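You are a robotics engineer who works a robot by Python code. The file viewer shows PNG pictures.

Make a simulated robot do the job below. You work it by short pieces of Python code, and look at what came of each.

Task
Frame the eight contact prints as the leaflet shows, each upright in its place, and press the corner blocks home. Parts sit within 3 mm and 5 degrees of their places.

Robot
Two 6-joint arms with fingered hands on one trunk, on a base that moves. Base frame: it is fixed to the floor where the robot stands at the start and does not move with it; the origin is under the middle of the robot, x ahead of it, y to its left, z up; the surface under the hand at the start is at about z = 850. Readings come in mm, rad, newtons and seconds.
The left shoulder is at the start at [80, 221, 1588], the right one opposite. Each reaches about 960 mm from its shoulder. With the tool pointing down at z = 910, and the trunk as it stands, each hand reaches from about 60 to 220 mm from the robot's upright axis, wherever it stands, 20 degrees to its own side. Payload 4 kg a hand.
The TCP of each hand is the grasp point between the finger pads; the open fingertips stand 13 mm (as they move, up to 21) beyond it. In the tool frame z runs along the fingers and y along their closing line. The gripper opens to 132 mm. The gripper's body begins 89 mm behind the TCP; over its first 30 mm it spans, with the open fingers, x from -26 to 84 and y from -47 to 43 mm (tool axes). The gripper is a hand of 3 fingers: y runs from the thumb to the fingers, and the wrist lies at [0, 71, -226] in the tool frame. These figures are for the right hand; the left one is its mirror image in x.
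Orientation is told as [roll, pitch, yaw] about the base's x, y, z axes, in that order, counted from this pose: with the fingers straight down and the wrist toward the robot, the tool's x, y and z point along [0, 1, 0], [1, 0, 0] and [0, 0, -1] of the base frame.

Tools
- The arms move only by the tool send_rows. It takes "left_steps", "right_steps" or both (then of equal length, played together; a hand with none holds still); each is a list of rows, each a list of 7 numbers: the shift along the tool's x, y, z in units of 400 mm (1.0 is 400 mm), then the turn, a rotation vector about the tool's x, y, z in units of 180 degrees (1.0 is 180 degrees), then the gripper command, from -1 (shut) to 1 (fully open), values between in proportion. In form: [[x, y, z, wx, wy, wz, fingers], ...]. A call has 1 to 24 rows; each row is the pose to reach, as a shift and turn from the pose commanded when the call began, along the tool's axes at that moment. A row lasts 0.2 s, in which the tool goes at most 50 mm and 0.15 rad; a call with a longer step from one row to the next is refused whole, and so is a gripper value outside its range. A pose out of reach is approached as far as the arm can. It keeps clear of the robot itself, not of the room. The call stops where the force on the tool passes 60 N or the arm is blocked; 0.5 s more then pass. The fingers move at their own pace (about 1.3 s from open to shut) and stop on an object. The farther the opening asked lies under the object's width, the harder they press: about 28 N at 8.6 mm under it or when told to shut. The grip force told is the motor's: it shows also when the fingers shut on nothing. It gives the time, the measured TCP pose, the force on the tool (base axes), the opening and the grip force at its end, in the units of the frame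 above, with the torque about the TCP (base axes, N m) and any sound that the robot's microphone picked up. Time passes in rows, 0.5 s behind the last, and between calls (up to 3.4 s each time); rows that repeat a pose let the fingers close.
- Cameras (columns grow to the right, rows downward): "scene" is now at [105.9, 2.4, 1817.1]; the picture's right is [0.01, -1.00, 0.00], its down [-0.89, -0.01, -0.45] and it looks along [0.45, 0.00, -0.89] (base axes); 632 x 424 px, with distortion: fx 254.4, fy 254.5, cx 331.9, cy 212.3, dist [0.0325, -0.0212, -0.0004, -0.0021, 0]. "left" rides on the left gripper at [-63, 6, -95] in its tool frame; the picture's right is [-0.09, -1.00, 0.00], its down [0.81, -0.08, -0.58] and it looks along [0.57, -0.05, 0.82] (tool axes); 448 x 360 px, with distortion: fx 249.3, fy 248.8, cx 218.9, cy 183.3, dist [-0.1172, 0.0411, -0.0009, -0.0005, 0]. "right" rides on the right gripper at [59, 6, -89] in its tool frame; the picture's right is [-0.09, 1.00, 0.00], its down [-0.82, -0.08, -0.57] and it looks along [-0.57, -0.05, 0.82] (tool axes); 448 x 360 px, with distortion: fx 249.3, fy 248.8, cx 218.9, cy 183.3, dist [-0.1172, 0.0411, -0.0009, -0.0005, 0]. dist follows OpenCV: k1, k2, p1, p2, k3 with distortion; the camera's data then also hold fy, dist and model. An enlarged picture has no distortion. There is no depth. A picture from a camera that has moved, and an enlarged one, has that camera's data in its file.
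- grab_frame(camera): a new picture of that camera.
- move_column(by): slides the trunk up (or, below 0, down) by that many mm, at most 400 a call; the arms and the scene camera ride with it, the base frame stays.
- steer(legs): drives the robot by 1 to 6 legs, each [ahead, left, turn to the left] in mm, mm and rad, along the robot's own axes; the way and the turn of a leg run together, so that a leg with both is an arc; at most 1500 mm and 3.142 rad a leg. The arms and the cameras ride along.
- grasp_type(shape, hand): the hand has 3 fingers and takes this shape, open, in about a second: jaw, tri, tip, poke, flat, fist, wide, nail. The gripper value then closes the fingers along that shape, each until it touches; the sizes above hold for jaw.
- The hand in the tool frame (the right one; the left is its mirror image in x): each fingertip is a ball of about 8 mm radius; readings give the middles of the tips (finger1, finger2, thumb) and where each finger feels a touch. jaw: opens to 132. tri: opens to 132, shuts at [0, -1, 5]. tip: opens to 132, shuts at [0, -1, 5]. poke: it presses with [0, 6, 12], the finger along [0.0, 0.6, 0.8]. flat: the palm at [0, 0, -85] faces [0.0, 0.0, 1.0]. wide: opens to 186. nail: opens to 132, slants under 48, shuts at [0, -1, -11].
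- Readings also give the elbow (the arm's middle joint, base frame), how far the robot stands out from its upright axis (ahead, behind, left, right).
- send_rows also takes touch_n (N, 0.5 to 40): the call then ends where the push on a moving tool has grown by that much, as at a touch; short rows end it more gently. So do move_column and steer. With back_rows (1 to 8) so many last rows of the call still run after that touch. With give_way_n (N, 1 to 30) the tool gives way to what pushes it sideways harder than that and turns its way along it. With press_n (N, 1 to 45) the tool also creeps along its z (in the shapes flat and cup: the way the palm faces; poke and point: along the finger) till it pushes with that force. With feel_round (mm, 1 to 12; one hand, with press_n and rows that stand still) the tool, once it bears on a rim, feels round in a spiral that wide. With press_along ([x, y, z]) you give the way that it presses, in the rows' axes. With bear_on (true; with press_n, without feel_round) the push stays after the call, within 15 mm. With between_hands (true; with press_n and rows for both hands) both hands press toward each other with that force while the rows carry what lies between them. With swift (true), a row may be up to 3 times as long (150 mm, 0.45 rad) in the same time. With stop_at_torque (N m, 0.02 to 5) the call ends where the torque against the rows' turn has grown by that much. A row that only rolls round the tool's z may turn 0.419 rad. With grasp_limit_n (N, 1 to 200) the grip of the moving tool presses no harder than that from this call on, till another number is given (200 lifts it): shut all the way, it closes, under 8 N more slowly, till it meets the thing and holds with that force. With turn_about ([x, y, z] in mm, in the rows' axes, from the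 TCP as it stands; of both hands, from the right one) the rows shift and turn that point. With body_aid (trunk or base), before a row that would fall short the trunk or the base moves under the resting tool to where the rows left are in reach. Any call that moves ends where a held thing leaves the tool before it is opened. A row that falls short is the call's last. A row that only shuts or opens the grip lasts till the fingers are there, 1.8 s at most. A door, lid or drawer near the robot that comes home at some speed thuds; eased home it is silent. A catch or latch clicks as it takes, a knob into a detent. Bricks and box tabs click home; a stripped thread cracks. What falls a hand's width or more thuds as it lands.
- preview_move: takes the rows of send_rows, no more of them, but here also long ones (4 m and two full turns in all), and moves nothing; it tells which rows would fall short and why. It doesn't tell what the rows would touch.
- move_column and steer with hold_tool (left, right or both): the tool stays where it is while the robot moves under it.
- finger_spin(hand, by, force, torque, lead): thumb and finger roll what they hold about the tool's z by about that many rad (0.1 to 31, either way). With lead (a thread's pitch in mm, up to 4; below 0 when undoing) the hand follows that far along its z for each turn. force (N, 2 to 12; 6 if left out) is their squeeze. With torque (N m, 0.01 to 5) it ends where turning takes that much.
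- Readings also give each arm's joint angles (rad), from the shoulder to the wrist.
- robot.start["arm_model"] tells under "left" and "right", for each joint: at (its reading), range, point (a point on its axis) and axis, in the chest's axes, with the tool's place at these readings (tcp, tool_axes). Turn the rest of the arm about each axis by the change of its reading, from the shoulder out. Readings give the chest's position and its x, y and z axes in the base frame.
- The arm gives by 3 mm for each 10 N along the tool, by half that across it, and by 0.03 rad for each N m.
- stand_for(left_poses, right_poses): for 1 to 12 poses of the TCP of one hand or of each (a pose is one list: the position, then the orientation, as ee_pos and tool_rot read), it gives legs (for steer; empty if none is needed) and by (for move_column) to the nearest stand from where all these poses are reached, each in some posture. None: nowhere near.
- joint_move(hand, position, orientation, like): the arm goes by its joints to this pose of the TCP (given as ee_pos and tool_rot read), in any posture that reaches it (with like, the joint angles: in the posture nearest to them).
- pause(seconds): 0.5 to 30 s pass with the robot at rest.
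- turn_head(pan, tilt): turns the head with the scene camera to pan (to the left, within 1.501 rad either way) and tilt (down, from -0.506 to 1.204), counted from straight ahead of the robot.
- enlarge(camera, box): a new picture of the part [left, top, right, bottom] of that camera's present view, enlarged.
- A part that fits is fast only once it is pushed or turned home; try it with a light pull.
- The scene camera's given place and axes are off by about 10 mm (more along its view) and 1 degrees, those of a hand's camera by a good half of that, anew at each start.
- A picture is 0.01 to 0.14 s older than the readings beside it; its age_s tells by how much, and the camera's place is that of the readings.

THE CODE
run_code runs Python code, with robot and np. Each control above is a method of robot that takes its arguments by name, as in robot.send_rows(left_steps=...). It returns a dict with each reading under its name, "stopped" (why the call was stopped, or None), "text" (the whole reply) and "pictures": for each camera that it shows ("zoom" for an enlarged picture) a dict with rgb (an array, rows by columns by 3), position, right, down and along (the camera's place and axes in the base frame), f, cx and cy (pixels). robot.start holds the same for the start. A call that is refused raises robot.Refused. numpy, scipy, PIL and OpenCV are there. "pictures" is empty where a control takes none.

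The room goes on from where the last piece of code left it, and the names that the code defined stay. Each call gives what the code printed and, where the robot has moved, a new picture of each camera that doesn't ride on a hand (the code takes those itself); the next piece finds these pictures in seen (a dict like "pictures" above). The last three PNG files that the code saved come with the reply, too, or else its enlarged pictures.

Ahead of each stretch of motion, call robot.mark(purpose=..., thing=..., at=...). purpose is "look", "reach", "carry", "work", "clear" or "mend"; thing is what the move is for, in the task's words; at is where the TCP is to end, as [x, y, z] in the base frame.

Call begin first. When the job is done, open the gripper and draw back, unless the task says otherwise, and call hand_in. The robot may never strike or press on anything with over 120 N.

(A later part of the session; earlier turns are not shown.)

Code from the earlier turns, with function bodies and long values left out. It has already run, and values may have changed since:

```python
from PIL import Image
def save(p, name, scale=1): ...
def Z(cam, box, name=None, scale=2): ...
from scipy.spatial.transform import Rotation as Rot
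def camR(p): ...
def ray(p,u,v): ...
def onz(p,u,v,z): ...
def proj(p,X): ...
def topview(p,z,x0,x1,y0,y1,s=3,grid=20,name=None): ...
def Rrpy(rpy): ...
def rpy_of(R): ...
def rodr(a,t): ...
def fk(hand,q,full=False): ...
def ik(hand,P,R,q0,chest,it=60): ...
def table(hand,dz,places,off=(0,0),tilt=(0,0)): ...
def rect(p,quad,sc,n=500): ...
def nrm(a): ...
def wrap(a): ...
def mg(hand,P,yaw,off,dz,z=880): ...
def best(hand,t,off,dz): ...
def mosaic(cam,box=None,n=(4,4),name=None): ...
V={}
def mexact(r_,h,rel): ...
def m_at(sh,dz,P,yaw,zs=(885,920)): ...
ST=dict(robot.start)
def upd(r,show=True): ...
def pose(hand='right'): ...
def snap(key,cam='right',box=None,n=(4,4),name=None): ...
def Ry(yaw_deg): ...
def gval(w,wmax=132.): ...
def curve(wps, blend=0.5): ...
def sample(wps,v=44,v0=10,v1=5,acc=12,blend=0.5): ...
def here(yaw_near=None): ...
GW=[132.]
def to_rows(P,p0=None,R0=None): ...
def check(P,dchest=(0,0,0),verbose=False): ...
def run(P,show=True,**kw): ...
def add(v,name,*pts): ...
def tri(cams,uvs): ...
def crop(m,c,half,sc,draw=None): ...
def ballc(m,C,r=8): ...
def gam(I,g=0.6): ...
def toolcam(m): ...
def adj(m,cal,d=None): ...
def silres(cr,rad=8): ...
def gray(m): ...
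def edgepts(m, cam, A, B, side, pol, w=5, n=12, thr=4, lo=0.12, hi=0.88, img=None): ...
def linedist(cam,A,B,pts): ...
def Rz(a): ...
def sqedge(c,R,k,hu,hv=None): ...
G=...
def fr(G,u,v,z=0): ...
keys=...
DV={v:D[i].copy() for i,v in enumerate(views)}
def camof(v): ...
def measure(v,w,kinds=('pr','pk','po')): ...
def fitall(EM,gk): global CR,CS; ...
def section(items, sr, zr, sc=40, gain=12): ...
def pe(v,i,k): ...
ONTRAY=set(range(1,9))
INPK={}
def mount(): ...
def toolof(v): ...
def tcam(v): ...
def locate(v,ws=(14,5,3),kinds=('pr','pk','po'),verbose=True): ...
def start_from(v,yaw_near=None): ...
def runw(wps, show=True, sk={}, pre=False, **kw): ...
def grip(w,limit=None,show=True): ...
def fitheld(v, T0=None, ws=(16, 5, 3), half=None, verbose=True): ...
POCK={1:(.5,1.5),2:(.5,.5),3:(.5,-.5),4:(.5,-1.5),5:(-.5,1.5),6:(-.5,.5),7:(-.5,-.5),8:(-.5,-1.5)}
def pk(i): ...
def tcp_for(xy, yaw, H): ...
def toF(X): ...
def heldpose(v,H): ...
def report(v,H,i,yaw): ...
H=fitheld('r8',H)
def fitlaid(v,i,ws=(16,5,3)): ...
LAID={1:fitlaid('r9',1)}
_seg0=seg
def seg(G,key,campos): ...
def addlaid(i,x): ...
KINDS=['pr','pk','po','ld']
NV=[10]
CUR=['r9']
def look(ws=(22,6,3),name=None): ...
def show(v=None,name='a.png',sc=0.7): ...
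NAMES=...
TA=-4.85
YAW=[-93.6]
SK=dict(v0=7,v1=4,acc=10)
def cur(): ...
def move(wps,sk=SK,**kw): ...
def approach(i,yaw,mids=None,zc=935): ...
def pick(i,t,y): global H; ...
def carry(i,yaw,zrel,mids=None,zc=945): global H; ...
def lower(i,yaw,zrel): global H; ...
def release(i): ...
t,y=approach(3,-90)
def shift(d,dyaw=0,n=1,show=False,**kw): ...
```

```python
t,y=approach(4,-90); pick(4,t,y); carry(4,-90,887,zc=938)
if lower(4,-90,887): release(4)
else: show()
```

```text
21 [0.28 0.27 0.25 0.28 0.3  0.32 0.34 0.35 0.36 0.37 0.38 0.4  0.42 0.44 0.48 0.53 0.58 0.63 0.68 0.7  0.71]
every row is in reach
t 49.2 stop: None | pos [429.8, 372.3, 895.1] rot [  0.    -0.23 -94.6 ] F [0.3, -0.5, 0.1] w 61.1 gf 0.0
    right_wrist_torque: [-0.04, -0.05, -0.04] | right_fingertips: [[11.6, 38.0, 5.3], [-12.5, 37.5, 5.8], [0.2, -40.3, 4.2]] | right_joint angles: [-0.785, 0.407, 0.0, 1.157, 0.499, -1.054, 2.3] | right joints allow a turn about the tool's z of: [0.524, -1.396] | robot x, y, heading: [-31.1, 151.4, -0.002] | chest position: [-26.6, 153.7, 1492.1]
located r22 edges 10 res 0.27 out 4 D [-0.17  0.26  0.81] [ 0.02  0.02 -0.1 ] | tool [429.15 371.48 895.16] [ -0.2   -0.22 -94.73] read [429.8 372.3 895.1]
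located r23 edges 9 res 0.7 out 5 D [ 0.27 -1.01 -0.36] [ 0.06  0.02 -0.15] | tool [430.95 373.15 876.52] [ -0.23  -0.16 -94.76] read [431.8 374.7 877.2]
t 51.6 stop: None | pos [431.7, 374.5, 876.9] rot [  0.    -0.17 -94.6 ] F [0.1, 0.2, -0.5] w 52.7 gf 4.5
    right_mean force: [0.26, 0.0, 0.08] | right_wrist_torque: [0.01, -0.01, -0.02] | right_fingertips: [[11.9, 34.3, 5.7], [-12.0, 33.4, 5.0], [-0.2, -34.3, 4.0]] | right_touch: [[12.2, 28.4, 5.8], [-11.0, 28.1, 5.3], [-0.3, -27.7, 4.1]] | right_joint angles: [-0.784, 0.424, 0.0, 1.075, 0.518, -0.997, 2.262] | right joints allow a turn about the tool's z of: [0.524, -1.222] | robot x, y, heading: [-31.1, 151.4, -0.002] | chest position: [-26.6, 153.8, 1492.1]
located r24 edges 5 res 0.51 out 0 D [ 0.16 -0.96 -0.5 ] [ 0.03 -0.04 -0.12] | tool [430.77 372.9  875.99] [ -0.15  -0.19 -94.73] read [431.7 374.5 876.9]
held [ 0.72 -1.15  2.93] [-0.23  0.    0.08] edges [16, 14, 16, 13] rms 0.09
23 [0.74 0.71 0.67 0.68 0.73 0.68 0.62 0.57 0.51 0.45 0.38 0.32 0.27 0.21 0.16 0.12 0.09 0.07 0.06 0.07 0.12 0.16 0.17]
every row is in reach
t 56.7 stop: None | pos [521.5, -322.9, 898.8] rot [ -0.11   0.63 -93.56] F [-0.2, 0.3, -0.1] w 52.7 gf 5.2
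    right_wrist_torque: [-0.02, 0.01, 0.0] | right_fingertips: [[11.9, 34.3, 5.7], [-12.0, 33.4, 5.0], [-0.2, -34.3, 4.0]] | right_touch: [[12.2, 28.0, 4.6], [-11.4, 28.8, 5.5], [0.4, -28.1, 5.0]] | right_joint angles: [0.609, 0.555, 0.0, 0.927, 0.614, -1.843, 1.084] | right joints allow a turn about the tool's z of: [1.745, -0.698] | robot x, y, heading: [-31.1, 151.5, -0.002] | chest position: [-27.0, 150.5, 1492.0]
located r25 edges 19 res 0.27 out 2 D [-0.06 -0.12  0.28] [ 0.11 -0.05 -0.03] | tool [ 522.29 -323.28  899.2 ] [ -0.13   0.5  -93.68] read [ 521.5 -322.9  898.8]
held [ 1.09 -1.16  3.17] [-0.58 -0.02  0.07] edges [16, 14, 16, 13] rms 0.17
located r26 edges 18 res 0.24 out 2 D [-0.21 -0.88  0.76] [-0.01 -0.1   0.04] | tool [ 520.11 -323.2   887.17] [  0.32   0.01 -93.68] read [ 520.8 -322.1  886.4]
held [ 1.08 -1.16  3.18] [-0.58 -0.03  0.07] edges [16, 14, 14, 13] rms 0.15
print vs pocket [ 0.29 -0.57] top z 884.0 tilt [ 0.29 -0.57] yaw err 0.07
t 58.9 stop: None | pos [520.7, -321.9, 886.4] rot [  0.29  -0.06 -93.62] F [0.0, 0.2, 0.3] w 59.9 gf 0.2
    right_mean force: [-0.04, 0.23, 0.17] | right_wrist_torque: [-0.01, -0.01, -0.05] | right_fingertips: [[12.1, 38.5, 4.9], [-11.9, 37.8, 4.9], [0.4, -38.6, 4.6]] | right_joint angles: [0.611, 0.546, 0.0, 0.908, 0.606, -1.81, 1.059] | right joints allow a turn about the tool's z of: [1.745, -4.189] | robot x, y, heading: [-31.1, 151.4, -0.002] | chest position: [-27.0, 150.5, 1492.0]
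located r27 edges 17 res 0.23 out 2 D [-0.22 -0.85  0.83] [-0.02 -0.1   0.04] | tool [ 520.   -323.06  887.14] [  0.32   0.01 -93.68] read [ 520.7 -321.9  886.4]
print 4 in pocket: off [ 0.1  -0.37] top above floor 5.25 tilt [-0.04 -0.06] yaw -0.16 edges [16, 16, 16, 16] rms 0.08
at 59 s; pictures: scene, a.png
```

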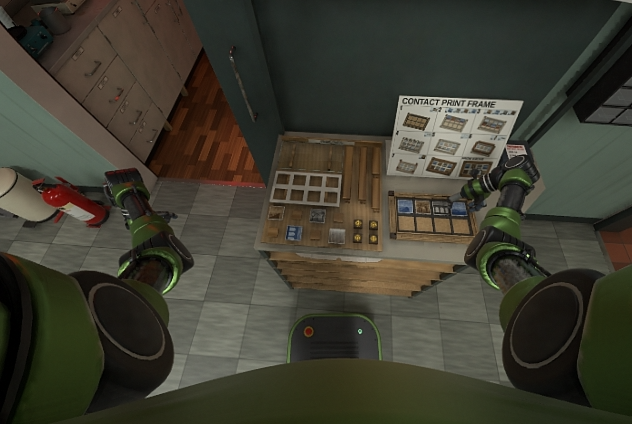

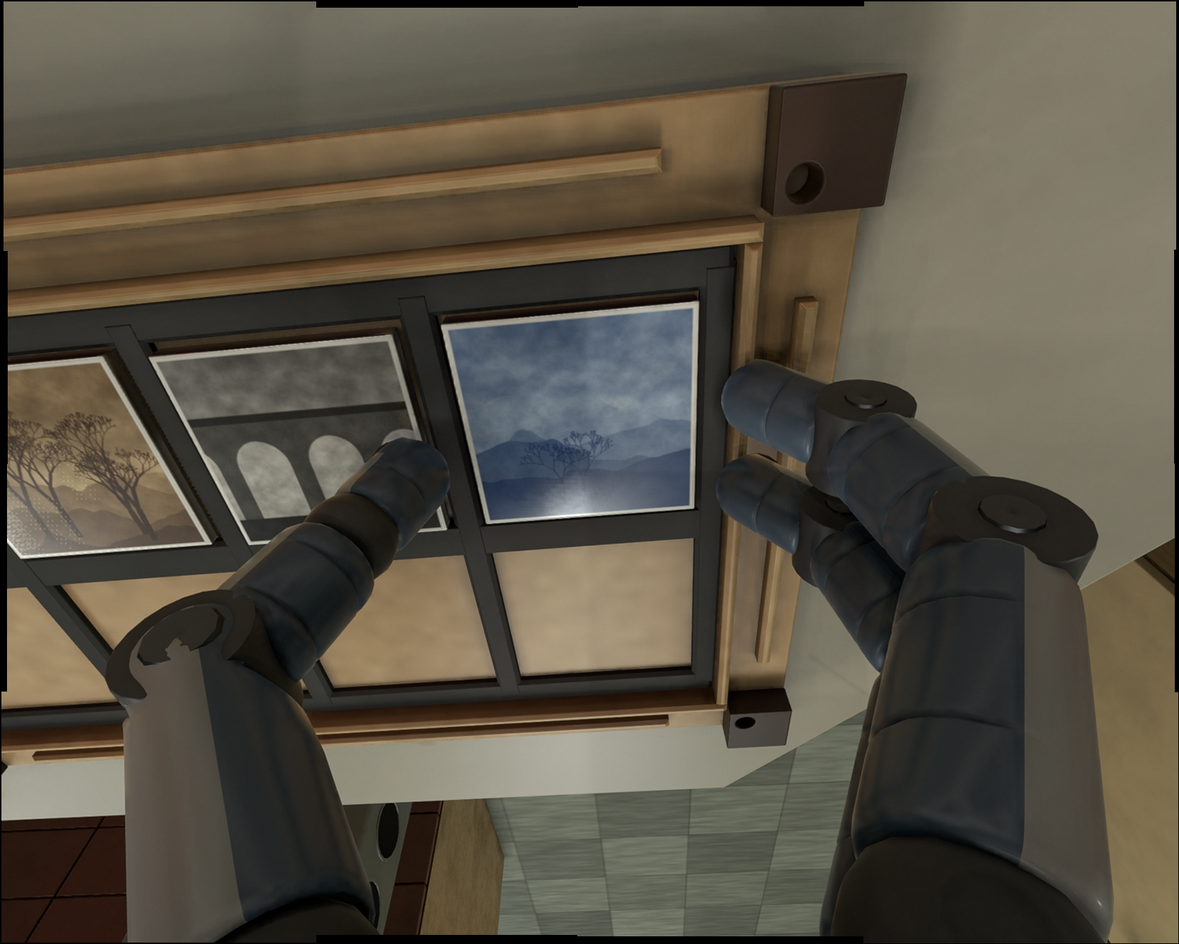

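```python
t,y=approach(6,-90,zc=930); pick(6,t,y); carry(6,-90,882,zc=938)
if lower(6,-90,882): release(6)
else: show()
```

```text
18 [0.19 0.14 0.09 0.09 0.11 0.13 0.17 0.22 0.27 0.33 0.39 0.46 0.52 0.58 0.63 0.69 0.72 0.73]
every row is in reach
t 63.6 stop: None | pos [493.2, 213.3, 894.8] rot [ -0.29  -0.17 -94.71] F [-0.6, 0.7, -0.3] w 60.2 gf 0.0
    right_wrist_torque: [0.01, -0.03, 0.03] | right_fingertips: [[12.1, 38.5, 4.9], [-11.9, 37.8, 4.9], [0.4, -38.6, 4.6]] | right_joint angles: [-0.452, 0.283, 0.0, 1.339, 0.616, -1.281, 2.028] | right joints allow a turn about the tool's z of: [0.698, -1.571] | robot x, y, heading: [-31.1, 151.5, -0.002] | chest position: [-26.0, 152.5, 1492.4]
located r28 edges 10 res 0.23 out 0 D [ 0.05  0.91 -1.12] [-0.04 -0.01  0.  ] | tool [493.13 212.11 894.24] [ -0.41  -0.24 -94.67] read [493.2 213.3 894.8]
located r29 edges 11 res 0.15 out 0 D [-0.1  -0.09  0.09] [ 0.01 -0.03 -0.01] | tool [494.98 211.23 876.55] [  0.06  -0.31 -95.13] read [494.8 211.9 875.4]
t 65.9 stop: None | pos [494.8, 212.1, 875.4] rot [  0.17  -0.29 -95.23] F [0.2, -0.5, 0.9] w 52.7 gf 4.8
    right_mean force: [-0.27, -0.16, 0.24] | right_wrist_torque: [0.0, 0.0, -0.02] | right_fingertips: [[12.3, 34.4, 4.4], [-11.6, 34.2, 4.7], [0.2, -34.7, 3.5]] | right_touch: [[11.0, 28.3, 5.5], [-12.1, 28.3, 4.6], [0.0, -28.0, 5.5]] | right_joint angles: [-0.452, 0.286, 0.0, 1.281, 0.62, -1.227, 1.998] | right joints allow a turn about the tool's z of: [0.698, -5.236] | robot x, y, heading: [-31.1, 151.4, -0.002] | chest position: [-26.1, 152.6, 1492.4]
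located r30 edges 7 res 0.31 out 0 D [-0.09  0.01  0.05] [-0.01 -0.01  0.01] | tool [494.89 211.52 876.52] [  0.06  -0.3  -95.11] read [494.8 212.1 875.4]
held [-0.86 -0.72  3.44] [-0.2  -0.11 -0.43] edges [16, 12, 16, 13] rms 0.15
16 [0.77 0.73 0.66 0.59 0.53 0.47 0.4  0.34 0.28 0.21 0.15 0.1  0.07 0.1  0.13 0.14]
every row is in reach
t 69.7 stop: None | pos [461.7, -185.9, 895.5] rot [  0.17   0.4  -94.14] F [0.2, -0.7, -1.2] w 52.5 gf 5.4
    right_wrist_torque: [0.0, -0.01, -0.01] | right_fingertips: [[12.3, 34.4, 4.4], [-11.6, 34.2, 4.7], [0.2, -34.7, 3.5]] | right_touch: [[11.2, 27.6, 4.6], [-11.6, 28.2, 4.8], [-0.4, -28.3, 5.1]] | right_joint angles: [0.436, 0.168, 0.0, 1.491, 0.688, -1.868, 1.344] | right joints allow a turn about the tool's z of: [1.571, -0.175] | robot x, y, heading: [-31.1, 151.4, -0.002] | chest position: [-27.1, 151.6, 1492.7]
located r31 edges 19 res 0.73 out 2 D [1.04 0.05 1.39] [-0.04 -0.15 -0.01] | tool [ 461.62 -186.37  895.45] [  0.28   0.27 -94.25] read [ 461.7 -185.9  895.5]
held [-0.65 -0.75  3.61] [-0.66 -0.11 -0.45] edges [16, 13, 16, 13] rms 0.14
located r32 edges 16 res 0.45 out 2 D [ 0.33 -0.25  0.9 ] [-0.02 -0.08  0.  ] | tool [ 460.48 -185.93  881.69] [  0.27   0.3  -94.25] read [ 459.7 -185.1  882. ]
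held [-0.64 -0.75  3.61] [-0.68 -0.12 -0.46] edges [16, 13, 16, 13] rms 0.14
print vs pocket [-0.01 -0.07] top z 878.1 tilt [ 0.15 -0.39] yaw err 0.03
t 72.0 stop: None | pos [459.6, -185.1, 882.1] rot [  0.17   0.4  -94.14] F [0.2, 0.1, -0.4] w 59.9 gf 0.0
    right_mean force: [0.16, 0.0, 0.19] | right_wrist_torque: [0.01, -0.02, -0.03] | right_fingertips: [[11.7, 37.9, 5.4], [-12.2, 37.6, 5.3], [0.0, -38.8, 4.0]] | right_joint angles: [0.436, 0.166, 0.0, 1.454, 0.681, -1.836, 1.318] | right joints allow a turn about the tool's z of: [1.571, -0.349] | robot x, y, heading: [-31.1, 151.4, -0.002] | chest position: [-27.1, 151.7, 1492.7]
located r33 edges 15 res 0.55 out 2 D [ 0.3  -0.25  0.96] [-0.02 -0.08 -0.  ] | tool [ 460.48 -185.92  881.73] [  0.28   0.29 -94.27] read [ 459.6 -185.1  882.1]
print 6 in pocket: off [ 0.03 -0.03] top above floor 5.3 tilt [-0.16 -0.2 ] yaw 0.0 edges [16, 16, 16, 16] rms 0.12
at 72 s; pictures: scene, a.png
```

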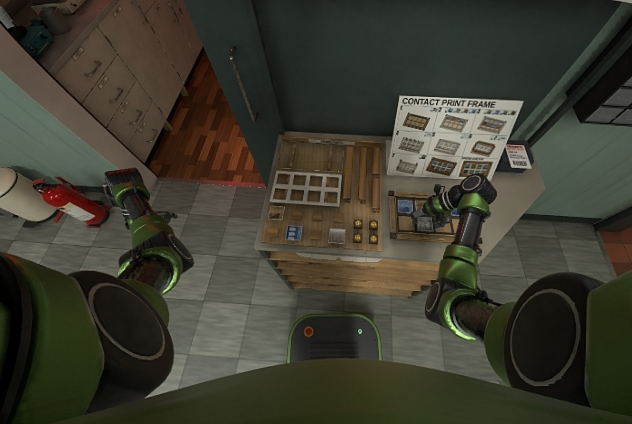

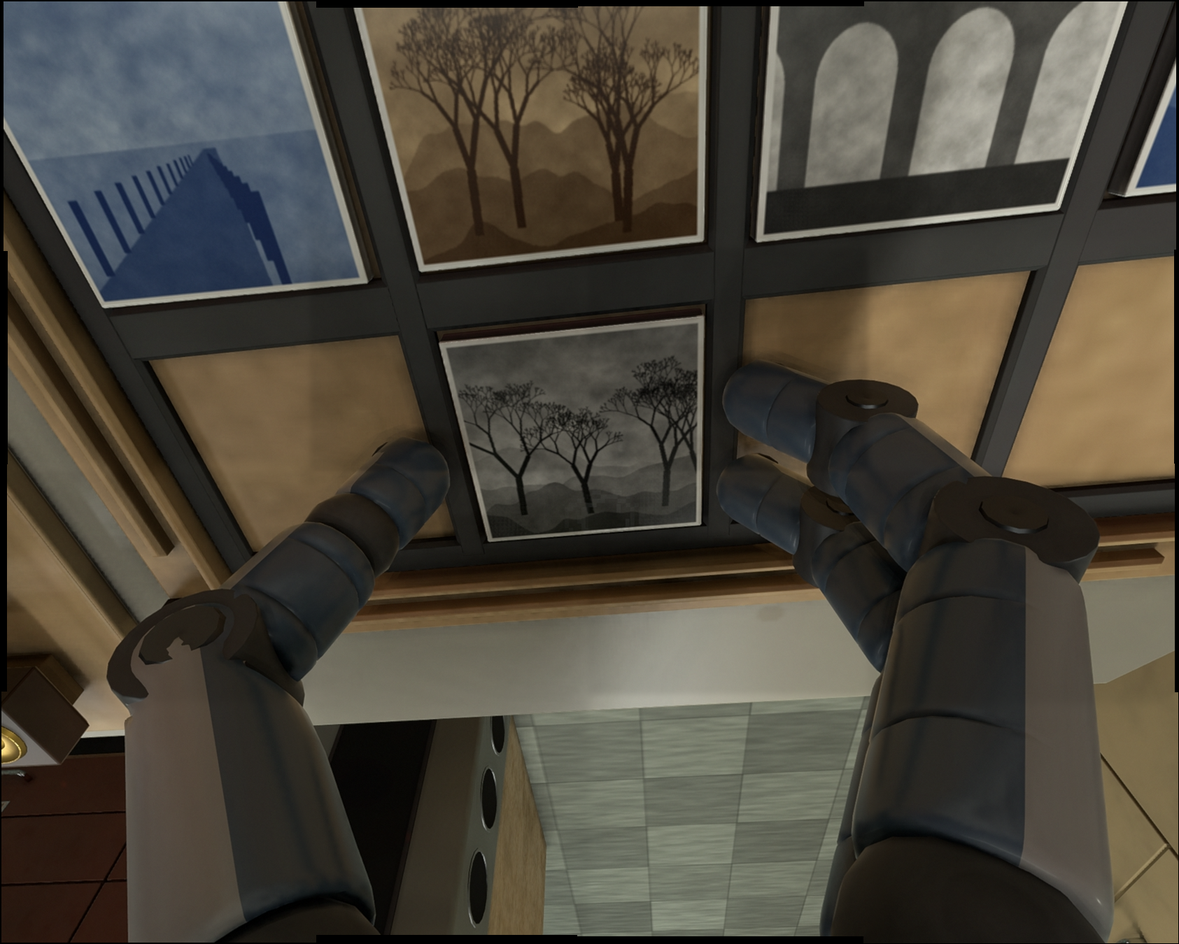

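```python
def carry(i,yaw,zrel,mids=None,zc=940,zc2=None):
    global H
    t,y=tcp_for(pk(i),yaw+G['fth'],H); w0=cur()
    robot.mark(purpose="carry",thing=NAMES[i],at=[float(t[0]),float(t[1]),float(zrel)])
    move([w0,[w0[0],w0[1],zc,0,0,w0[5],0]]+(mids or [])+[[t[0],t[1],zc2 or zc,0,0,y,0],[t[0],t[1],zrel+14,0,0,y,0]])
    look(); H=fitheld(CUR[0],H)
t,y=approach(8,-90,zc=930); pick(8,t,y); carry(8,-90,887,zc=940,zc2=922)
if lower(8,-90,887): release(8)
else: show()
```

```text
19 [0.16 0.13 0.09 0.13 0.18 0.25 0.31 0.37 0.44 0.5  0.57 0.63 0.69 0.76 0.83 0.82 0.84 0.77 0.75]
every row is in reach
t 76.3 stop: None | pos [506.7, 366.7, 892.2] rot [ -0.4   -0.11 -94.71] F [0.2, -0.6, -0.6] w 60.7 gf 0.1
    right_wrist_torque: [-0.01, -0.02, 0.03] | right_fingertips: [[11.7, 37.9, 5.4], [-12.2, 37.6, 5.3], [0.0, -38.8, 4.0]] | right_joint angles: [-0.684, 0.611, 0.0, 0.817, 0.586, -0.991, 2.121] | right joints allow a turn about the tool's z of: [0.524, -0.524] | robot x, y, heading: [-31.1, 151.4, -0.002] | chest position: [-25.5, 153.7, 1492.6]
located r34 edges 6 res 0.34 out 2 D [ 0.76 -0.02  0.19] [-0.02  0.03 -0.08] | tool [506.39 366.13 893.07] [ -0.32  -0.23 -94.78] read [506.7 366.7 892.2]
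located r35 edges 6 res 0.44 out 0 D [-1.02 -1.13 -0.79] [ 0.02 -0.04 -0.04] | tool [507.09 366.99 877.11] [ -0.35  -0.23 -94.84] read [507.5 368.5 877.8]
t 78.6 stop: None | pos [507.6, 368.5, 877.9] rot [ -0.29  -0.11 -94.71] F [-0.7, -0.5, 1.0] w 52.8 gf 4.9
    right_mean force: [0.09, -0.05, 0.1] | right_wrist_torque: [-0.01, 0.01, 0.01] | right_fingertips: [[12.5, 34.2, 5.5], [-12.2, 34.0, 4.7], [0.6, -34.2, 4.0]] | right_touch: [[11.6, 28.1, 5.3], [-12.3, 28.1, 6.1], [-0.1, -28.0, 5.8]] | right_joint angles: [-0.684, 0.639, 0.0, 0.723, 0.614, -0.935, 2.072] | right joints allow a turn about the tool's z of: [0.524, -0.349] | robot x, y, heading: [-31.1, 151.4, -0.002] | chest position: [-25.5, 153.7, 1492.6]
too few edges 2
held [-0.07 -0.79  4.19] [-0.28  0.37 -0.08] edges [16, 13, 16, 13] rms 0.1
22 [ 0.68  0.78  0.82  0.81  0.75  0.69  0.63  0.57  0.51  0.44  0.38  0.32  0.26  0.2   0.14  0.09  0.04  0.01 -0.01 -0.01  0.03  0.04]
every row is in reach
Traceback (most recent call last):
  File "code40", line 8, in <module>
    t,y=approach(8,-90,zc=930); pick(8,t,y); carry(8,-90,887,zc=940,zc2=922)
                                             ~~~~~^^^^^^^^^^^^^^^^^^^^^^^^^^
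  File "code40", line 6, in carry
    move([w0,[w0[0],w0[1],zc,0,0,w0[5],0]]+(mids or [])+[[t[0],t[1],zc2 or zc,0,0,y,0],[t[0],t[1],zrel+14,0,0,y,0]])
    ~~~~^^^^^^^^^^^^^^^^^^^^^^^^^^^^^^^^^^^^^^^^^^^^^^^^^^^^^^^^^^^^^^^^^^^^^^^^^^^^^^^^^^^^^^^^^^^^^^^^^^^^^^^^^^^^
  File "code35", line 24, in move
    P=runw(wps,pre=True,sk=sk); c=check(P); assert c.min()>0.0,'near a limit'
                                                   ^^^^^^^^^^^
AssertionError: near a limit
at 79 s; pictures: scene, 728_zoom.png, 729_zoom.png, 730_zoom.png
```

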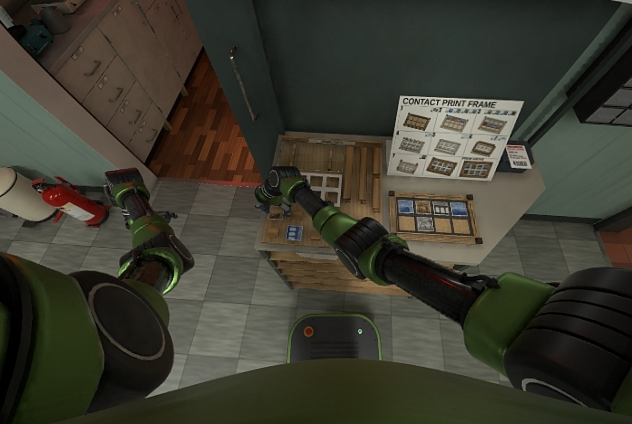

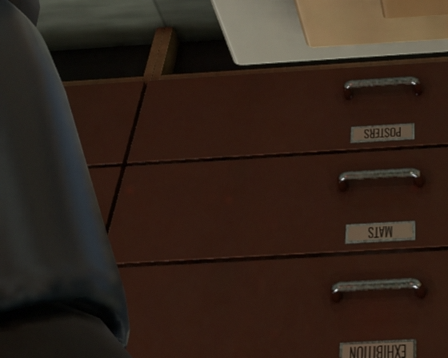

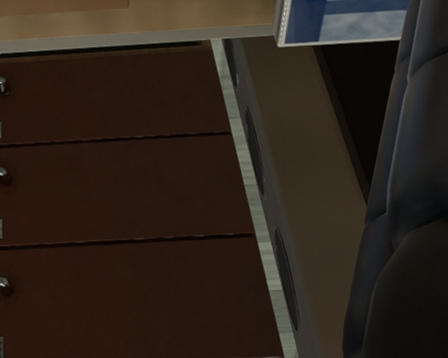

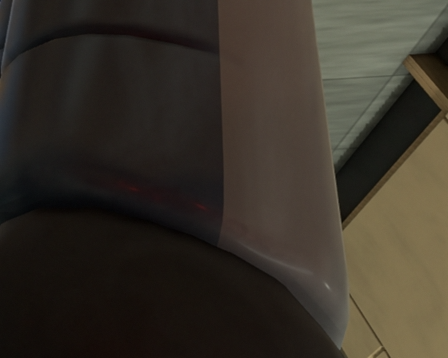

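```python
DV[CUR[0]]=DV['r35'].copy()
t,y=tcp_for(pk(8),-90+G['fth'],H); w0=cur()
wps=[w0,[w0[0],w0[1],935,0,0,w0[5],0],[490,-20,925,0,0,y,0],[t[0],t[1],903,0,0,y,0],[t[0],t[1],897,0,0,y,0]]
move(wps); look(); H=fitheld(CUR[0],H)
if lower(8,-90,887): release(8)
else: show()
```

```text
22 [0.69 0.78 0.82 0.82 0.76 0.7  0.64 0.58 0.52 0.46 0.4  0.34 0.28 0.23 0.17 0.13 0.09 0.06 0.04 0.03 0.04 0.05]
every row is in reach
t 84.1 stop: None | pos [451.6, -316.6, 893.9] rot [  0.23   0.11 -94.19] F [-0.8, 0.1, 0.0] w 52.0 gf 5.0
    right_wrist_torque: [-0.03, 0.02, 0.0] | right_fingertips: [[12.5, 34.2, 5.5], [-12.2, 34.0, 4.7], [0.6, -34.2, 4.0]] | right_touch: [[11.6, 28.6, 6.0], [-11.1, 28.6, 7.2], [0.0, -28.2, 6.9]] | right_joint angles: [0.679, 0.344, 0.0, 1.248, 0.613, -1.958, 1.091] | right joints allow a turn about the tool's z of: [1.92, 0.0] | robot x, y, heading: [-31.1, 151.4, -0.002] | chest position: [-25.6, 151.1, 1492.0]
located r37 edges 16 res 0.26 out 3 D [0.53 0.07 0.48] [-0.   -0.09 -0.01] | tool [ 451.5  -317.74  894.27] [  0.16   0.19 -94.26] read [ 451.6 -316.6  893.9]
held [-0.1  -1.05  4.89] [-0.66 -0.02 -0.05] edges [16, 13, 12, 12] rms 0.6
located r38 edges 14 res 0.21 out 2 D [ 1.06 -0.25  0.04] [-0.02 -0.06 -0.03] | tool [ 450.32 -317.    887.04] [  0.15   0.11 -93.75] read [ 449.5 -316.5  886.8]
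held [ 0.31 -1.07  5.05] [-0.74  2.27  0.06] edges [16, 13, 12, 12] rms 0.12
print vs pocket [-0.41  0.93] top z 882.0 tilt [ 2.42 -0.63] yaw err -0.01
at 85 s; pictures: scene, a.png
```

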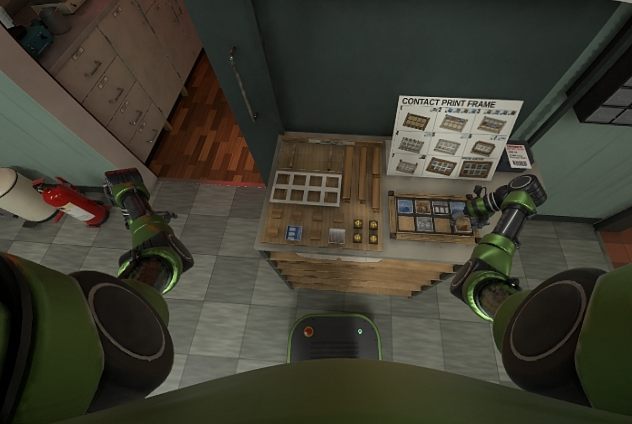

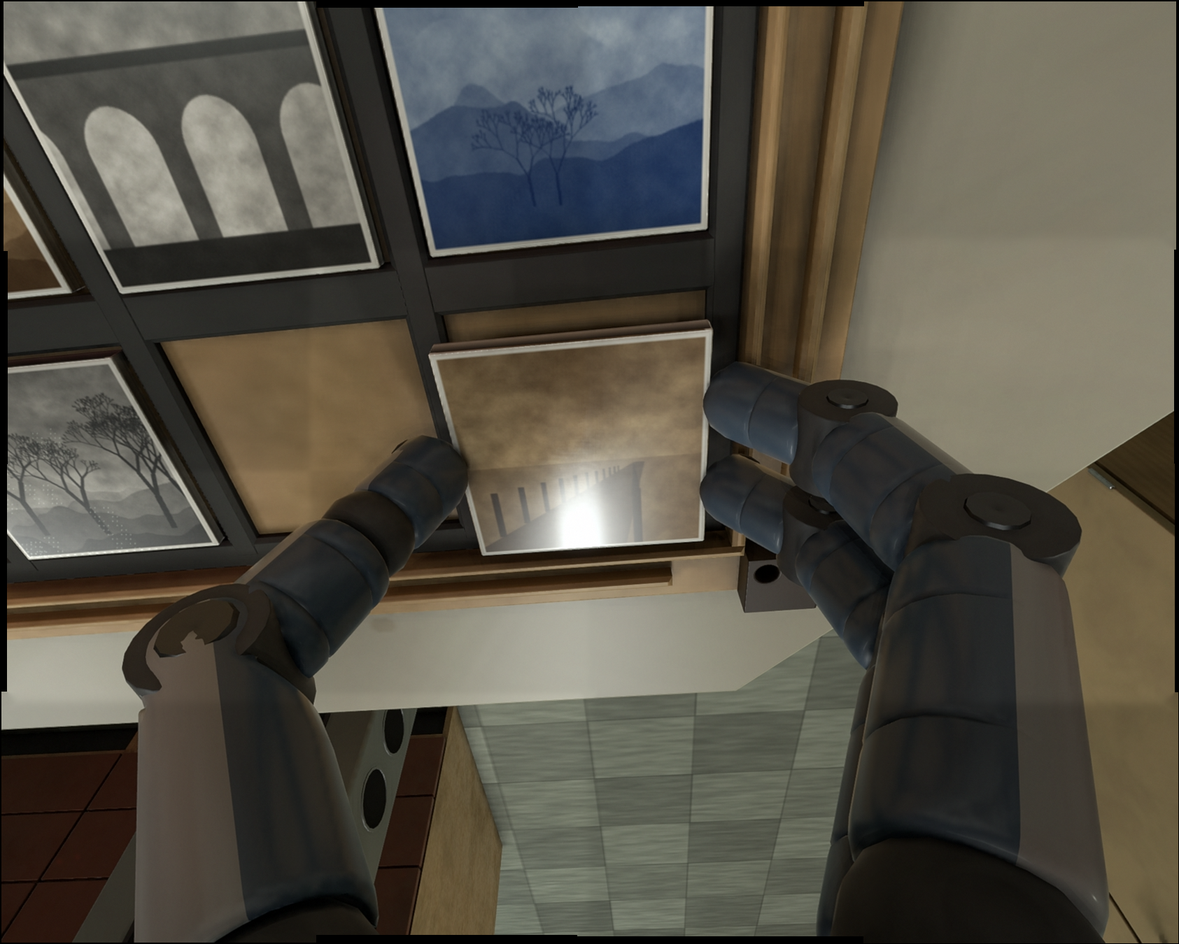

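```python
release(8)
```

```text
t 86.0 stop: None | pos [449.4, -316.4, 886.7] rot [  0.17   0.11 -93.74] F [-0.1, 0.0, -0.3] w 60.0 gf 0.1
    right_mean force: [-0.08, 0.15, -0.1] | right_wrist_torque: [0.01, -0.02, -0.03] | right_fingertips: [[11.7, 38.3, 4.9], [-11.6, 38.7, 4.9], [-0.2, -39.2, 3.9]] | right_joint angles: [0.679, 0.342, 0.0, 1.227, 0.604, -1.946, 1.072] | right joints allow a turn about the tool's z of: [1.92, -0.175] | robot x, y, heading: [-31.1, 151.4, -0.002] | chest position: [-25.6, 151.1, 1492.0]
located r39 edges 14 res 0.27 out 2 D [ 1.07 -0.25 -0.03] [-0.03 -0.05 -0.01] | tool [ 450.22 -316.93  886.97] [  0.15   0.11 -93.73] read [ 449.4 -316.4  886.7]
print 8 in pocket: off [-0.39  0.81] top above floor 5.29 tilt [-0.06 -0.12] yaw 0.17 edges [16, 16, 15, 16] rms 0.13
at 86 s; pictures: scene, a.png
```

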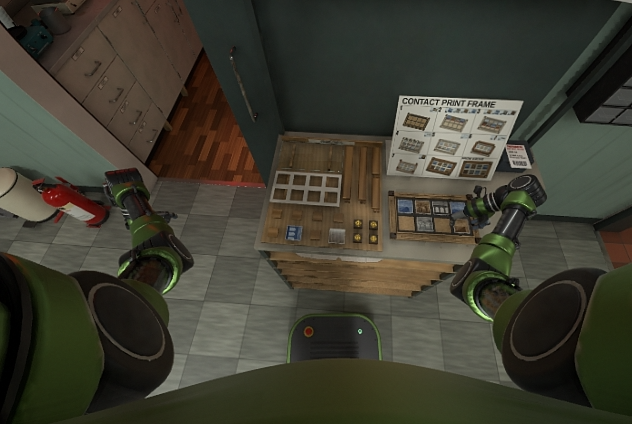

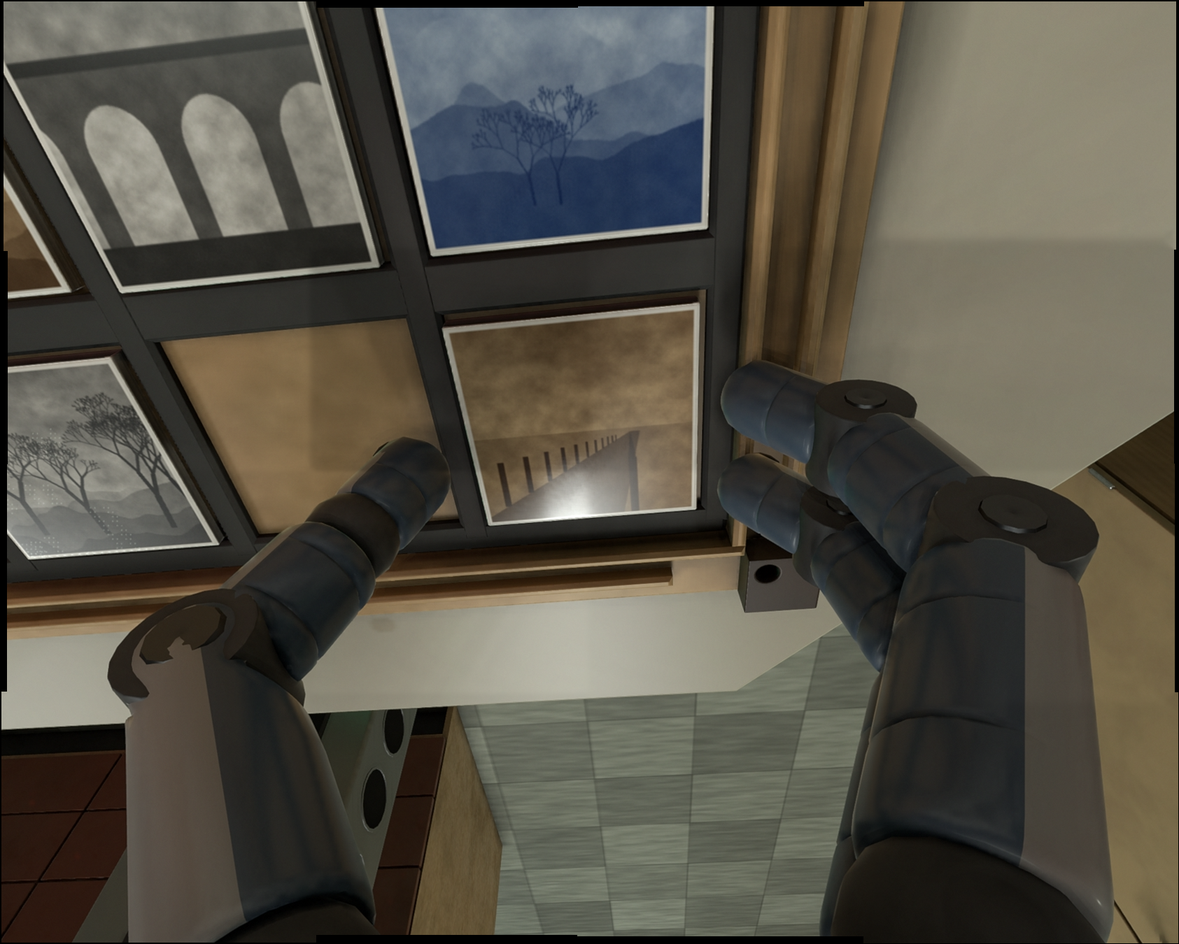

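```python
def check_from(q0,P,dchest=(0,0,0)):
    q=np.array(q0); ch=np.array(ST['chest position'])+dchest; out=[]
    for x in P:
        q,e,mg_=ik('right',x[:3],Rrpy(np.radians(x[3:6])),q,ch); out.append(mg_ if e<2e-3 else -e)
    return np.round(out,2),q
a=[412,140,876,0,0,-94.8,0]; b=[464,-119,901,0,0,86.2,0]
q0=ik('right',a[:3],Ry(a[5]),[-0.4,0.1,0,1.5,0.6,-1.3,2.0],np.array(ST['chest position']))[0]
for x in(440,480,520):
  for pit in(-20,-30,-40):
    wps=[a,[412,140,935,0,0,-94.8,0],[x,60,935,0,pit,-35,0],[x,-50,930,0,pit,35,0],[464,-119,925,0,0,86.2,0],b]
    P=sample(wps,**SK); c,_=check_from(q0,P); print(x,pit,len(P),c.min())
```

```text
440 -20 31 -0.23
440 -30 32 0.0
440 -40 33 0.06
480 -20 31 -0.2
480 -30 32 0.01
480 -40 33 0.07
520 -20 31 -0.16
520 -30 32 0.03
520 -40 33 0.08
at 86 s; pictures: none, as the robot has not moved
```

```python
def sample(wps,v=46,v0=10,v1=5,acc=12,blend=0.5,split=False):
    C,s=curve(wps,blend); S=s[-1]
    def prof(S,a,b):
        for n in range(1,200):
            k=np.arange(n); st=np.minimum(np.minimum(a+acc*k,b+acc*(n-1-k)),v)
            if st.sum()>=S: break
        return st*S/st.sum()
    st=prof(S,v0,v1); parts=[st]
    if len(st)>24:
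        for np_ in range(2,6):
            parts=[prof(S/np_,v0 if i==0 else 22,v1 if i==np_-1 else 22) for i in range(np_)]
            if max(len(p) for p in parts)<=24: break
    ss=np.cumsum(np.concatenate(parts)); P=np.stack([np.interp(ss,s,C[:,j]) for j in range(7)],1)
    return (P,[len(p) for p in parts]) if split else P
def runw(wps,show=True,sk={},pre=False,**kw):
    P,ns=sample(wps,split=True,**sk); w0=np.array(wps[0],float); p0,R0=w0[:3],Rrpy(np.radians(w0[3:6]))
    Q=np.vstack([w0,P]); Rs=[Rrpy(np.radians(x[3:6])) for x in Q]
    da=max(Rot.from_matrix(Rs[i].T@Rs[i+1]).magnitude() for i in range(len(P))); dp=np.linalg.norm(np.diff(Q[:,:3],axis=0),axis=1).max()
    assert da<0.149 and dp<49.9,(da,dp)
    if pre:
        print(ns,'margin',check(P).min(),robot.preview_move(right_steps=to_rows(P[:ns[0]],p0,R0))['text'].split('\n')[0]); return P
    i=0
    for k in ns:
        r=upd(robot.send_rows(right_steps=to_rows(P[i:i+k],p0,R0),**kw),show and i+k>=len(P)); last=P[i+k-1]; GW[0]=last[6]
        if r['stopped']: print('STOPPED',r['stopped']); raise RuntimeError(r['stopped']) if i+k<len(P) else None
        p0,R0=last[:3],Rrpy(np.radians(last[3:6])); i+=k
    return r
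import inspect
def runw(wps,show=True,sk={},pre=False,**kw):
    P,ns=sample(wps,split=True,**sk); w0=np.array(wps[0],float); p0,R0=w0[:3],Rrpy(np.radians(w0[3:6]))
    Q=np.vstack([w0,P]); Rs=[Rrpy(np.radians(x[3:6])) for x in Q]
    da=max(Rot.from_matrix(Rs[i].T@Rs[i+1]).magnitude() for i in range(len(P))); dp=np.linalg.norm(np.diff(Q[:,:3],axis=0),axis=1).max()
    assert da<0.149 and dp<49.9,(da,dp)
    if pre:
        print(ns,'margin',check(P).min(),robot.preview_move(right_steps=to_rows(P[:ns[0]],p0,R0))['text'].split('\n')[0]); return P
    i=0
    for k in ns:
        r=upd(robot.send_rows(right_steps=to_rows(P[i:i+k],p0,R0),**kw),show and i+k>=len(P)); last=P[i+k-1]; GW[0]=last[6]
        if r['stopped']:
            print('STOPPED',r['stopped'])
            if i+k<len(P): raise RuntimeError(r['stopped'])
        p0,R0=last[:3],Rrpy(np.radians(last[3:6])); i+=k
    return r
def approach(i,yaw,mids=None,zc=935,z0=None):
    y=yaw+TA; t=np.array([G['x%d'%i],G['y%d'%i]])-(Ry(y)@[0,-0.8,0])[:2]; w0=cur()
    robot.mark(purpose="reach",thing=NAMES[i],at=[float(t[0]),float(t[1]),876.2])
    wps=[w0,[w0[0],w0[1],z0 or zc,0,0,w0[5],61]]+(mids or [])+[[t[0],t[1],zc,0,0,y,61],[t[0],t[1],896,0,0,y,61]]
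    move(wps); look(); return t,y
def pick(i,t,y,z=876.1):
    global H
    r=runw([cur(),[t[0],t[1],z,0,0,y,61]],sk=dict(v=10,v0=6,v1=3,acc=4),touch_n=4,show=False); assert not r['stopped']
    v=look(); p,R=toolof(v); assert np.abs(p-[t[0],t[1],z]).max()<1.6,'off'
    grip(0,5); ONTRAY.discard(i); v2='r%d'%NV[0]; NV[0]+=1; snap(v2); CUR[0]=v2; sameas(v2,v); H=fitheld(v2)
    assert 50<ST['right_gripper_width']<56 and np.abs(np.degrees(H[3:])).max()<3
def sameas(v2,v):
    c=camof(v); DV[v2]=np.zeros(6); c2=camof(v2); DV[v2]=np.r_[c['position']-c2['position'],Rot.from_matrix(camR(c)@camR(c2).T).as_rotvec()]
t,y=approach(5,-90,mids=[[450,-50,928,0,0,-94,61]],zc=930,z0=906); pick(5,t,y)
carry(5,90,887,mids=[[470,60,945,0,-40,-35,0],[490,-50,940,0,-40,35,0]],zc=935,zc2=925)
if lower(5,90,887): release(5)
else: show()
```

```text
[16] margin 0.02 every row is in reach
t 90.3 stop: None | pos [411.1, 141.2, 896.2] rot [ -0.06  -0.06 -94.65] F [-0.4, 0.7, 0.7] w 60.3 gf 0.0
    right_wrist_torque: [0.0, -0.01, 0.0] | right_fingertips: [[11.7, 38.3, 4.9], [-11.6, 38.7, 4.9], [-0.2, -39.2, 3.9]] | right_joint angles: [-0.375, -0.007, 0.0, 1.703, 0.628, -1.386, 2.009] | right joints allow a turn about the tool's z of: [0.873, -1.047] | robot x, y, heading: [-31.1, 151.5, -0.002] | chest position: [-26.4, 153.0, 1492.1]
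located r40 edges 6 res 0.2 out 0 D [-0.56  0.59 -0.08] [0.04 0.   0.02] | tool [410.61 139.8  895.95] [ -0.17  -0.05 -94.7 ] read [411.1 141.2 896.2]
located r41 edges 6 res 0.21 out 0 D [-0.09  0.23 -0.41] [ 0.03 -0.01 -0.01] | tool [411.62 139.34 876.03] [  0.31  -0.07 -94.69] read [412.1 139.4 875.5]
t 92.7 stop: None | pos [412.0, 139.4, 875.4] rot [  0.29  -0.11 -94.65] F [0.3, 0.3, 0.4] w 52.7 gf 5.2
    right_mean force: [0.12, -0.02, -0.04] | right_wrist_torque: [-0.02, 0.01, 0.01] | right_fingertips: [[12.3, 33.5, 4.4], [-11.9, 34.2, 4.7], [-0.1, -34.6, 3.7]] | right_touch: [[13.0, 27.4, 5.3], [-12.2, 28.2, 4.7], [0.4, -27.3, 4.0]] | right_joint angles: [-0.375, -0.009, 0.0, 1.648, 0.632, -1.333, 1.969] | right joints allow a turn about the tool's z of: [0.873, -1.047] | robot x, y, heading: [-31.1, 151.4, -0.002] | chest position: [-26.4, 153.0, 1492.1]
held [ 0.35 -0.69  2.31] [-0.05 -0.16 -0.12] edges [16, 14, 16, 14] rms 0.16
[17, 17] margin 0.06 every row is in reach
t 100.6 stop: None | pos [465.4, -117.2, 900.1] rot [ 0.06 -0.11 86.  ] F [1.0, 0.7, -0.3] w 52.7 gf 5.2
    right_wrist_torque: [-0.02, 0.01, 0.0] | right_fingertips: [[12.3, 33.5, 4.4], [-11.9, 34.2, 4.7], [-0.1, -34.6, 3.7]] | right_touch: [[11.3, 28.3, 6.1], [-12.0, 28.2, 5.1], [-0.5, -28.2, 3.9]] | right_joint angles: [-0.052, 0.098, 0.0, 1.597, -0.702, -1.745, -1.555] | right joints allow a turn about the tool's z of: [0.349, -1.396] | robot x, y, heading: [-31.1, 151.4, -0.002] | chest position: [-26.1, 152.6, 1492.1]
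located r43 edges 21 res 0.48 out 2 D [-0.1  -0.51  0.27] [-0.05 -0.05  0.01] | tool [ 465.67 -116.84  900.95] [-0.01 -0.04 85.78] read [ 465.4 -117.2  900.1]
held [ 0.33 -0.55  2.56] [ 0.11 -0.16 -0.16] edges [16, 13, 16, 14] rms 0.15
located r44 edges 20 res 0.49 out 3 D [-0.2   1.11  0.78] [-0.11 -0.06 -0.05] | tool [ 464.74 -118.32  887.24] [ 0.11 -0.02 86.21] read [ 463.6 -118.5  885.4]
held [ 0.32 -0.55  2.57] [ 0.11 -0.16 -0.16] edges [16, 13, 16, 14] rms 0.14
print vs pocket [0.06 0.27] top z 884.7 tilt [-0.05  0.09] yaw err 0.19
t 102.8 stop: None | pos [463.4, -118.6, 885.0] rot [ 0.17 -0.06 86.29] F [0.2, 1.0, -0.2] w 59.9 gf 0.1
    right_mean force: [0.1, -0.1, -0.1] | right_wrist_torque: [0.0, 0.01, 0.0] | right_fingertips: [[12.4, 37.9, 4.9], [-12.2, 38.6, 5.5], [-0.6, -39.1, 3.5]] | right_joint angles: [-0.051, 0.094, 0.0, 1.559, -0.7, -1.709, -1.538] | right joints allow a turn about the tool's z of: [0.524, -1.396] | robot x, y, heading: [-31.1, 151.4, -0.002] | chest position: [-26.1, 152.5, 1492.1]
located r45 edges 21 res 0.38 out 3 D [-0.18  1.16  0.71] [-0.11 -0.06 -0.05] | tool [ 464.64 -118.44  886.74] [ 0.13 -0.01 86.26] read [ 463.4 -118.6  885. ]
print 5 in pocket: off [-0.13  0.26] top above floor 5.54 tilt [0.21 0.06] yaw 0.33 edges [16, 16, 16, 16] rms 0.08
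at 103 s; pictures: scene, a.png
```

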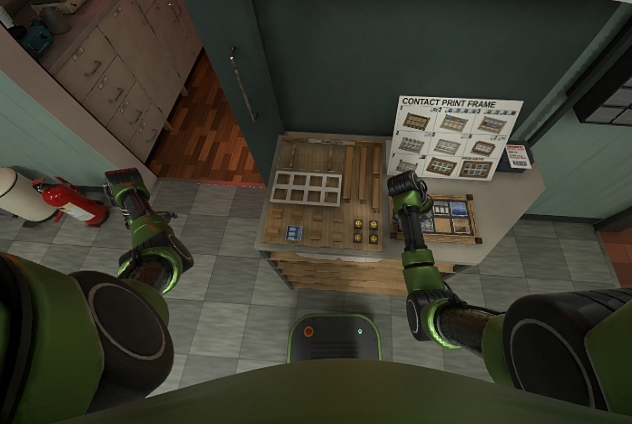

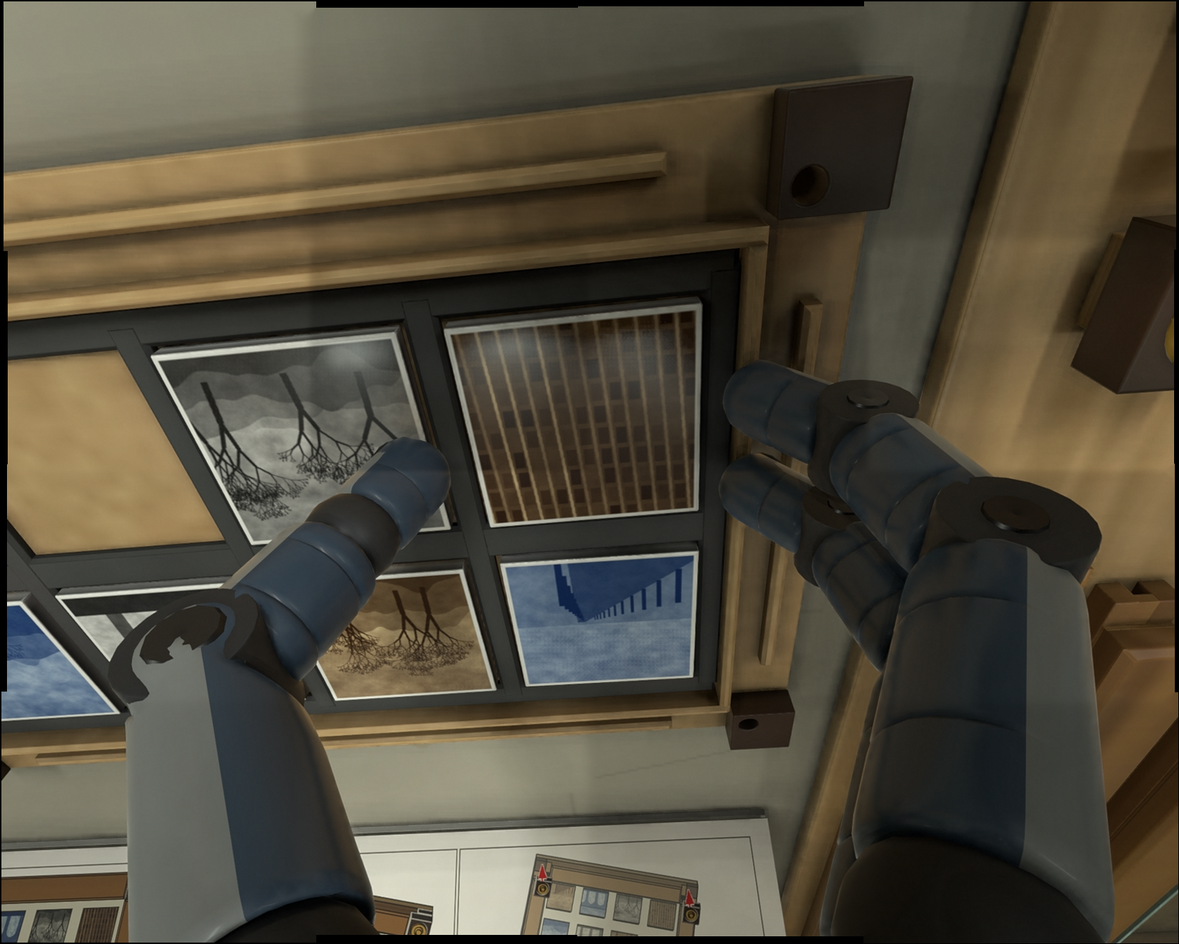

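```python
w0=cur(); print(w0)
for pit in (-25,-35,-45):
  for x in (470,520):
    wps=[w0,[w0[0],w0[1],925,0,0,w0[5],61],[x,90,935,0,pit,42,61],[x-20,200,930,0,pit,10,61],[425,296,912,0,0,-4.85,61],[425,296,894,0,0,-4.85,61],[425,296,876,0,0,-4.85,61]]
    P=sample(wps,**SK); print(pit,x,len(P),check(P))
q1=check_from(ST['right_joint angles'],P)[1]; print(q1)
for pit in (-30,-40):
    wps=[[425,296,876,0,0,-4.85,0],[425,296,912,0,0,-4.85,0],[490,200,935,0,pit,10,0],[510,60,938,0,pit,45,0],[455,-251,925,0,0,86.2,0],[455,-251,898,0,0,86.2,0]]
    P=sample(wps,**SK); print(pit,len(P),check_from(q1,P)[0])
c=camof('s0'); print(onz(c,50,1003,851),onz(c,1400,1105,851))
```

```text
[ 464.64 -118.44  886.74    0.13   -0.01   86.26   61.  ]
-25 470 20 [ 0.28  0.25  0.17  0.09  0.02 -0.05 -0.09 -0.1  -0.1  -0.09 -0.07 -0.06 -0.06 -0.06 -0.06 -0.04 -0.    0.07  0.11  0.13]
-25 520 20 [ 0.28  0.25  0.17  0.1   0.03 -0.02 -0.05 -0.06 -0.05 -0.03 -0.02 -0.01 -0.01 -0.02 -0.04 -0.03  0.    0.07  0.11  0.13]
-35 470 22 [ 0.28  0.25  0.18  0.11  0.05  0.01  0.    0.01  0.04  0.08  0.11  0.12  0.12  0.1   0.05  0.01 -0.02 -0.02  0.    0.07  0.11  0.13]
-35 520 22 [ 0.28  0.25  0.18  0.12  0.06  0.03  0.02  0.04  0.07  0.1   0.13  0.15  0.15  0.12  0.08  0.03  0.   -0.01  0.    0.07  0.11  0.13]
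-45 470 24 [ 0.28  0.25  0.18  0.13  0.08  0.05  0.05  0.08  0.13  0.2   0.27  0.32  0.34  0.32  0.26  0.18  0.1   0.04  0.01 -0.    0.    0.07  0.11  0.13]
-45 520 24 [0.28 0.25 0.18 0.13 0.09 0.07 0.07 0.09 0.15 0.21 0.28 0.33 0.35 0.34 0.28 0.2  0.12 0.06 0.02 0.   0.01 0.07 0.11 0.13]
[-0.68  0.61  0.    0.76  0.49 -1.88  0.79]
-30 21 [ 0.1   0.05 -0.01 -0.03 -0.02  0.01  0.03  0.04  0.04  0.04  0.03  0.02  0.02  0.04  0.1   0.17  0.27  0.36  0.44  0.47  0.48]
-40 22 [ 0.1   0.05  0.   -0.    0.02  0.06  0.13  0.19  0.22  0.22  0.21  0.17  0.13  0.09  0.09  0.12  0.19  0.28  0.36  0.44  0.47  0.48]
[378.36 440.66 851.  ] [ 314.25 -350.52  851.  ]
at 103 s; pictures: none, as the robot has not moved
```

```python
Rt_=Rz(TA); TO=np.array([494.17,212.04,0])   # tray axes, counted from the grey trees print's place
def toT(X): return (np.atleast_2d(X)-TO)@Rt_
OB={'plinths':(-110,30,-110,190,868.5),'mat':(42,190,-75,200,877),'glass':(203,352,-75,200,877),'rails':(25,365,-235,-85,878),'blocks':(-105,-10,-225,-135,890),'wall':(360,385,-250,200,895)}
def height(X):
    T=toT(X); h=np.full(len(T),857.)
    for k,(a,b,c,d,z) in OB.items(): h=np.where((T[:,0]>a-8)&(T[:,0]<b+8)&(T[:,1]>c-8)&(T[:,1]<d+8),np.maximum(h,z),h)
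    F=(np.atleast_2d(X)-[G['fx'],G['fy'],0])@Rz(G['fth']); h=np.where((abs(F[:,0])<108)&(abs(F[:,1])<169),np.maximum(h,FRH[0]),h)
    h=np.where((F[:,1]<175)&(F[:,1]>-270)&(F[:,0]>172),np.maximum(h,np.minimum(851+(F[:,0]-172)*2.6,1150)),h)
    return h
FRH=[872.]
def handpts(w):
    a=max(w,20)/2+8
    return np.array([[12,a,13],[-12,a,13],[0,-a,12],[12,a+6,15],[-12,a+6,15],[0,-a-6,14],[28,84,-25],[-28,84,-25],[12,-86,-30],[-12,-86,-30],[92,-20,-90],[92,25,-90],[92,0,-125],[40,110,-226],[-40,110,-226]],float)
def clear(P,held=None,w=None):
    out=[]
    for x in P:
        pts=handpts(w or x[6]); pts=pts if held is None else np.vstack([pts,held]); X=x[:3]+pts@Rrpy(np.radians(x[3:6])).T; out.append((X[:,2]-height(X)).min())
    return np.round(out).astype(int)
A_=[w0,[w0[0],w0[1],925,0,0,w0[5],61],[520,90,940,0,-42,42,61],[500,230,930,0,-36,0,61],[428,298,903,0,0,-4.85,61],[425,296,894,0,0,-4.85,61]]
P=sample(A_,**SK); print(len(P),check(P),clear(P))
B_=[[425,296,876,0,0,-4.85,0],[425,296,900,0,0,-4.85,0],[495,240,935,0,-36,0,0],[515,60,942,0,-38,45,0],[455,-251,925,0,0,86.2,0],[455,-251,898,0,0,86.2,0]]
P=sample(B_,**SK); print(len(P),check_from(q1,P)[0],clear(P,np.array([[28,28,8],[-28,28,8],[28,-28,8],[-28,-28,8]]),56))
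```

```text
23 [0.28 0.25 0.18 0.13 0.08 0.05 0.05 0.07 0.11 0.17 0.21 0.23 0.23 0.22 0.21 0.17 0.13 0.08 0.05 0.04 0.04 0.06 0.07] [ 6 23 38 36 34 33 46 45 44 20 17 15 28 27 25 24 22 21 21 20 20 14 11]
22 [0.1  0.05 0.04 0.05 0.09 0.13 0.17 0.18 0.17 0.17 0.16 0.14 0.1  0.07 0.08 0.11 0.18 0.27 0.36 0.44 0.47 0.48] [-1 16 19 21 23 26 30 32 33 21 22 25 28 33 34 35 36 37 38 29 15 11]
at 103 s; pictures: none, as the robot has not moved
```

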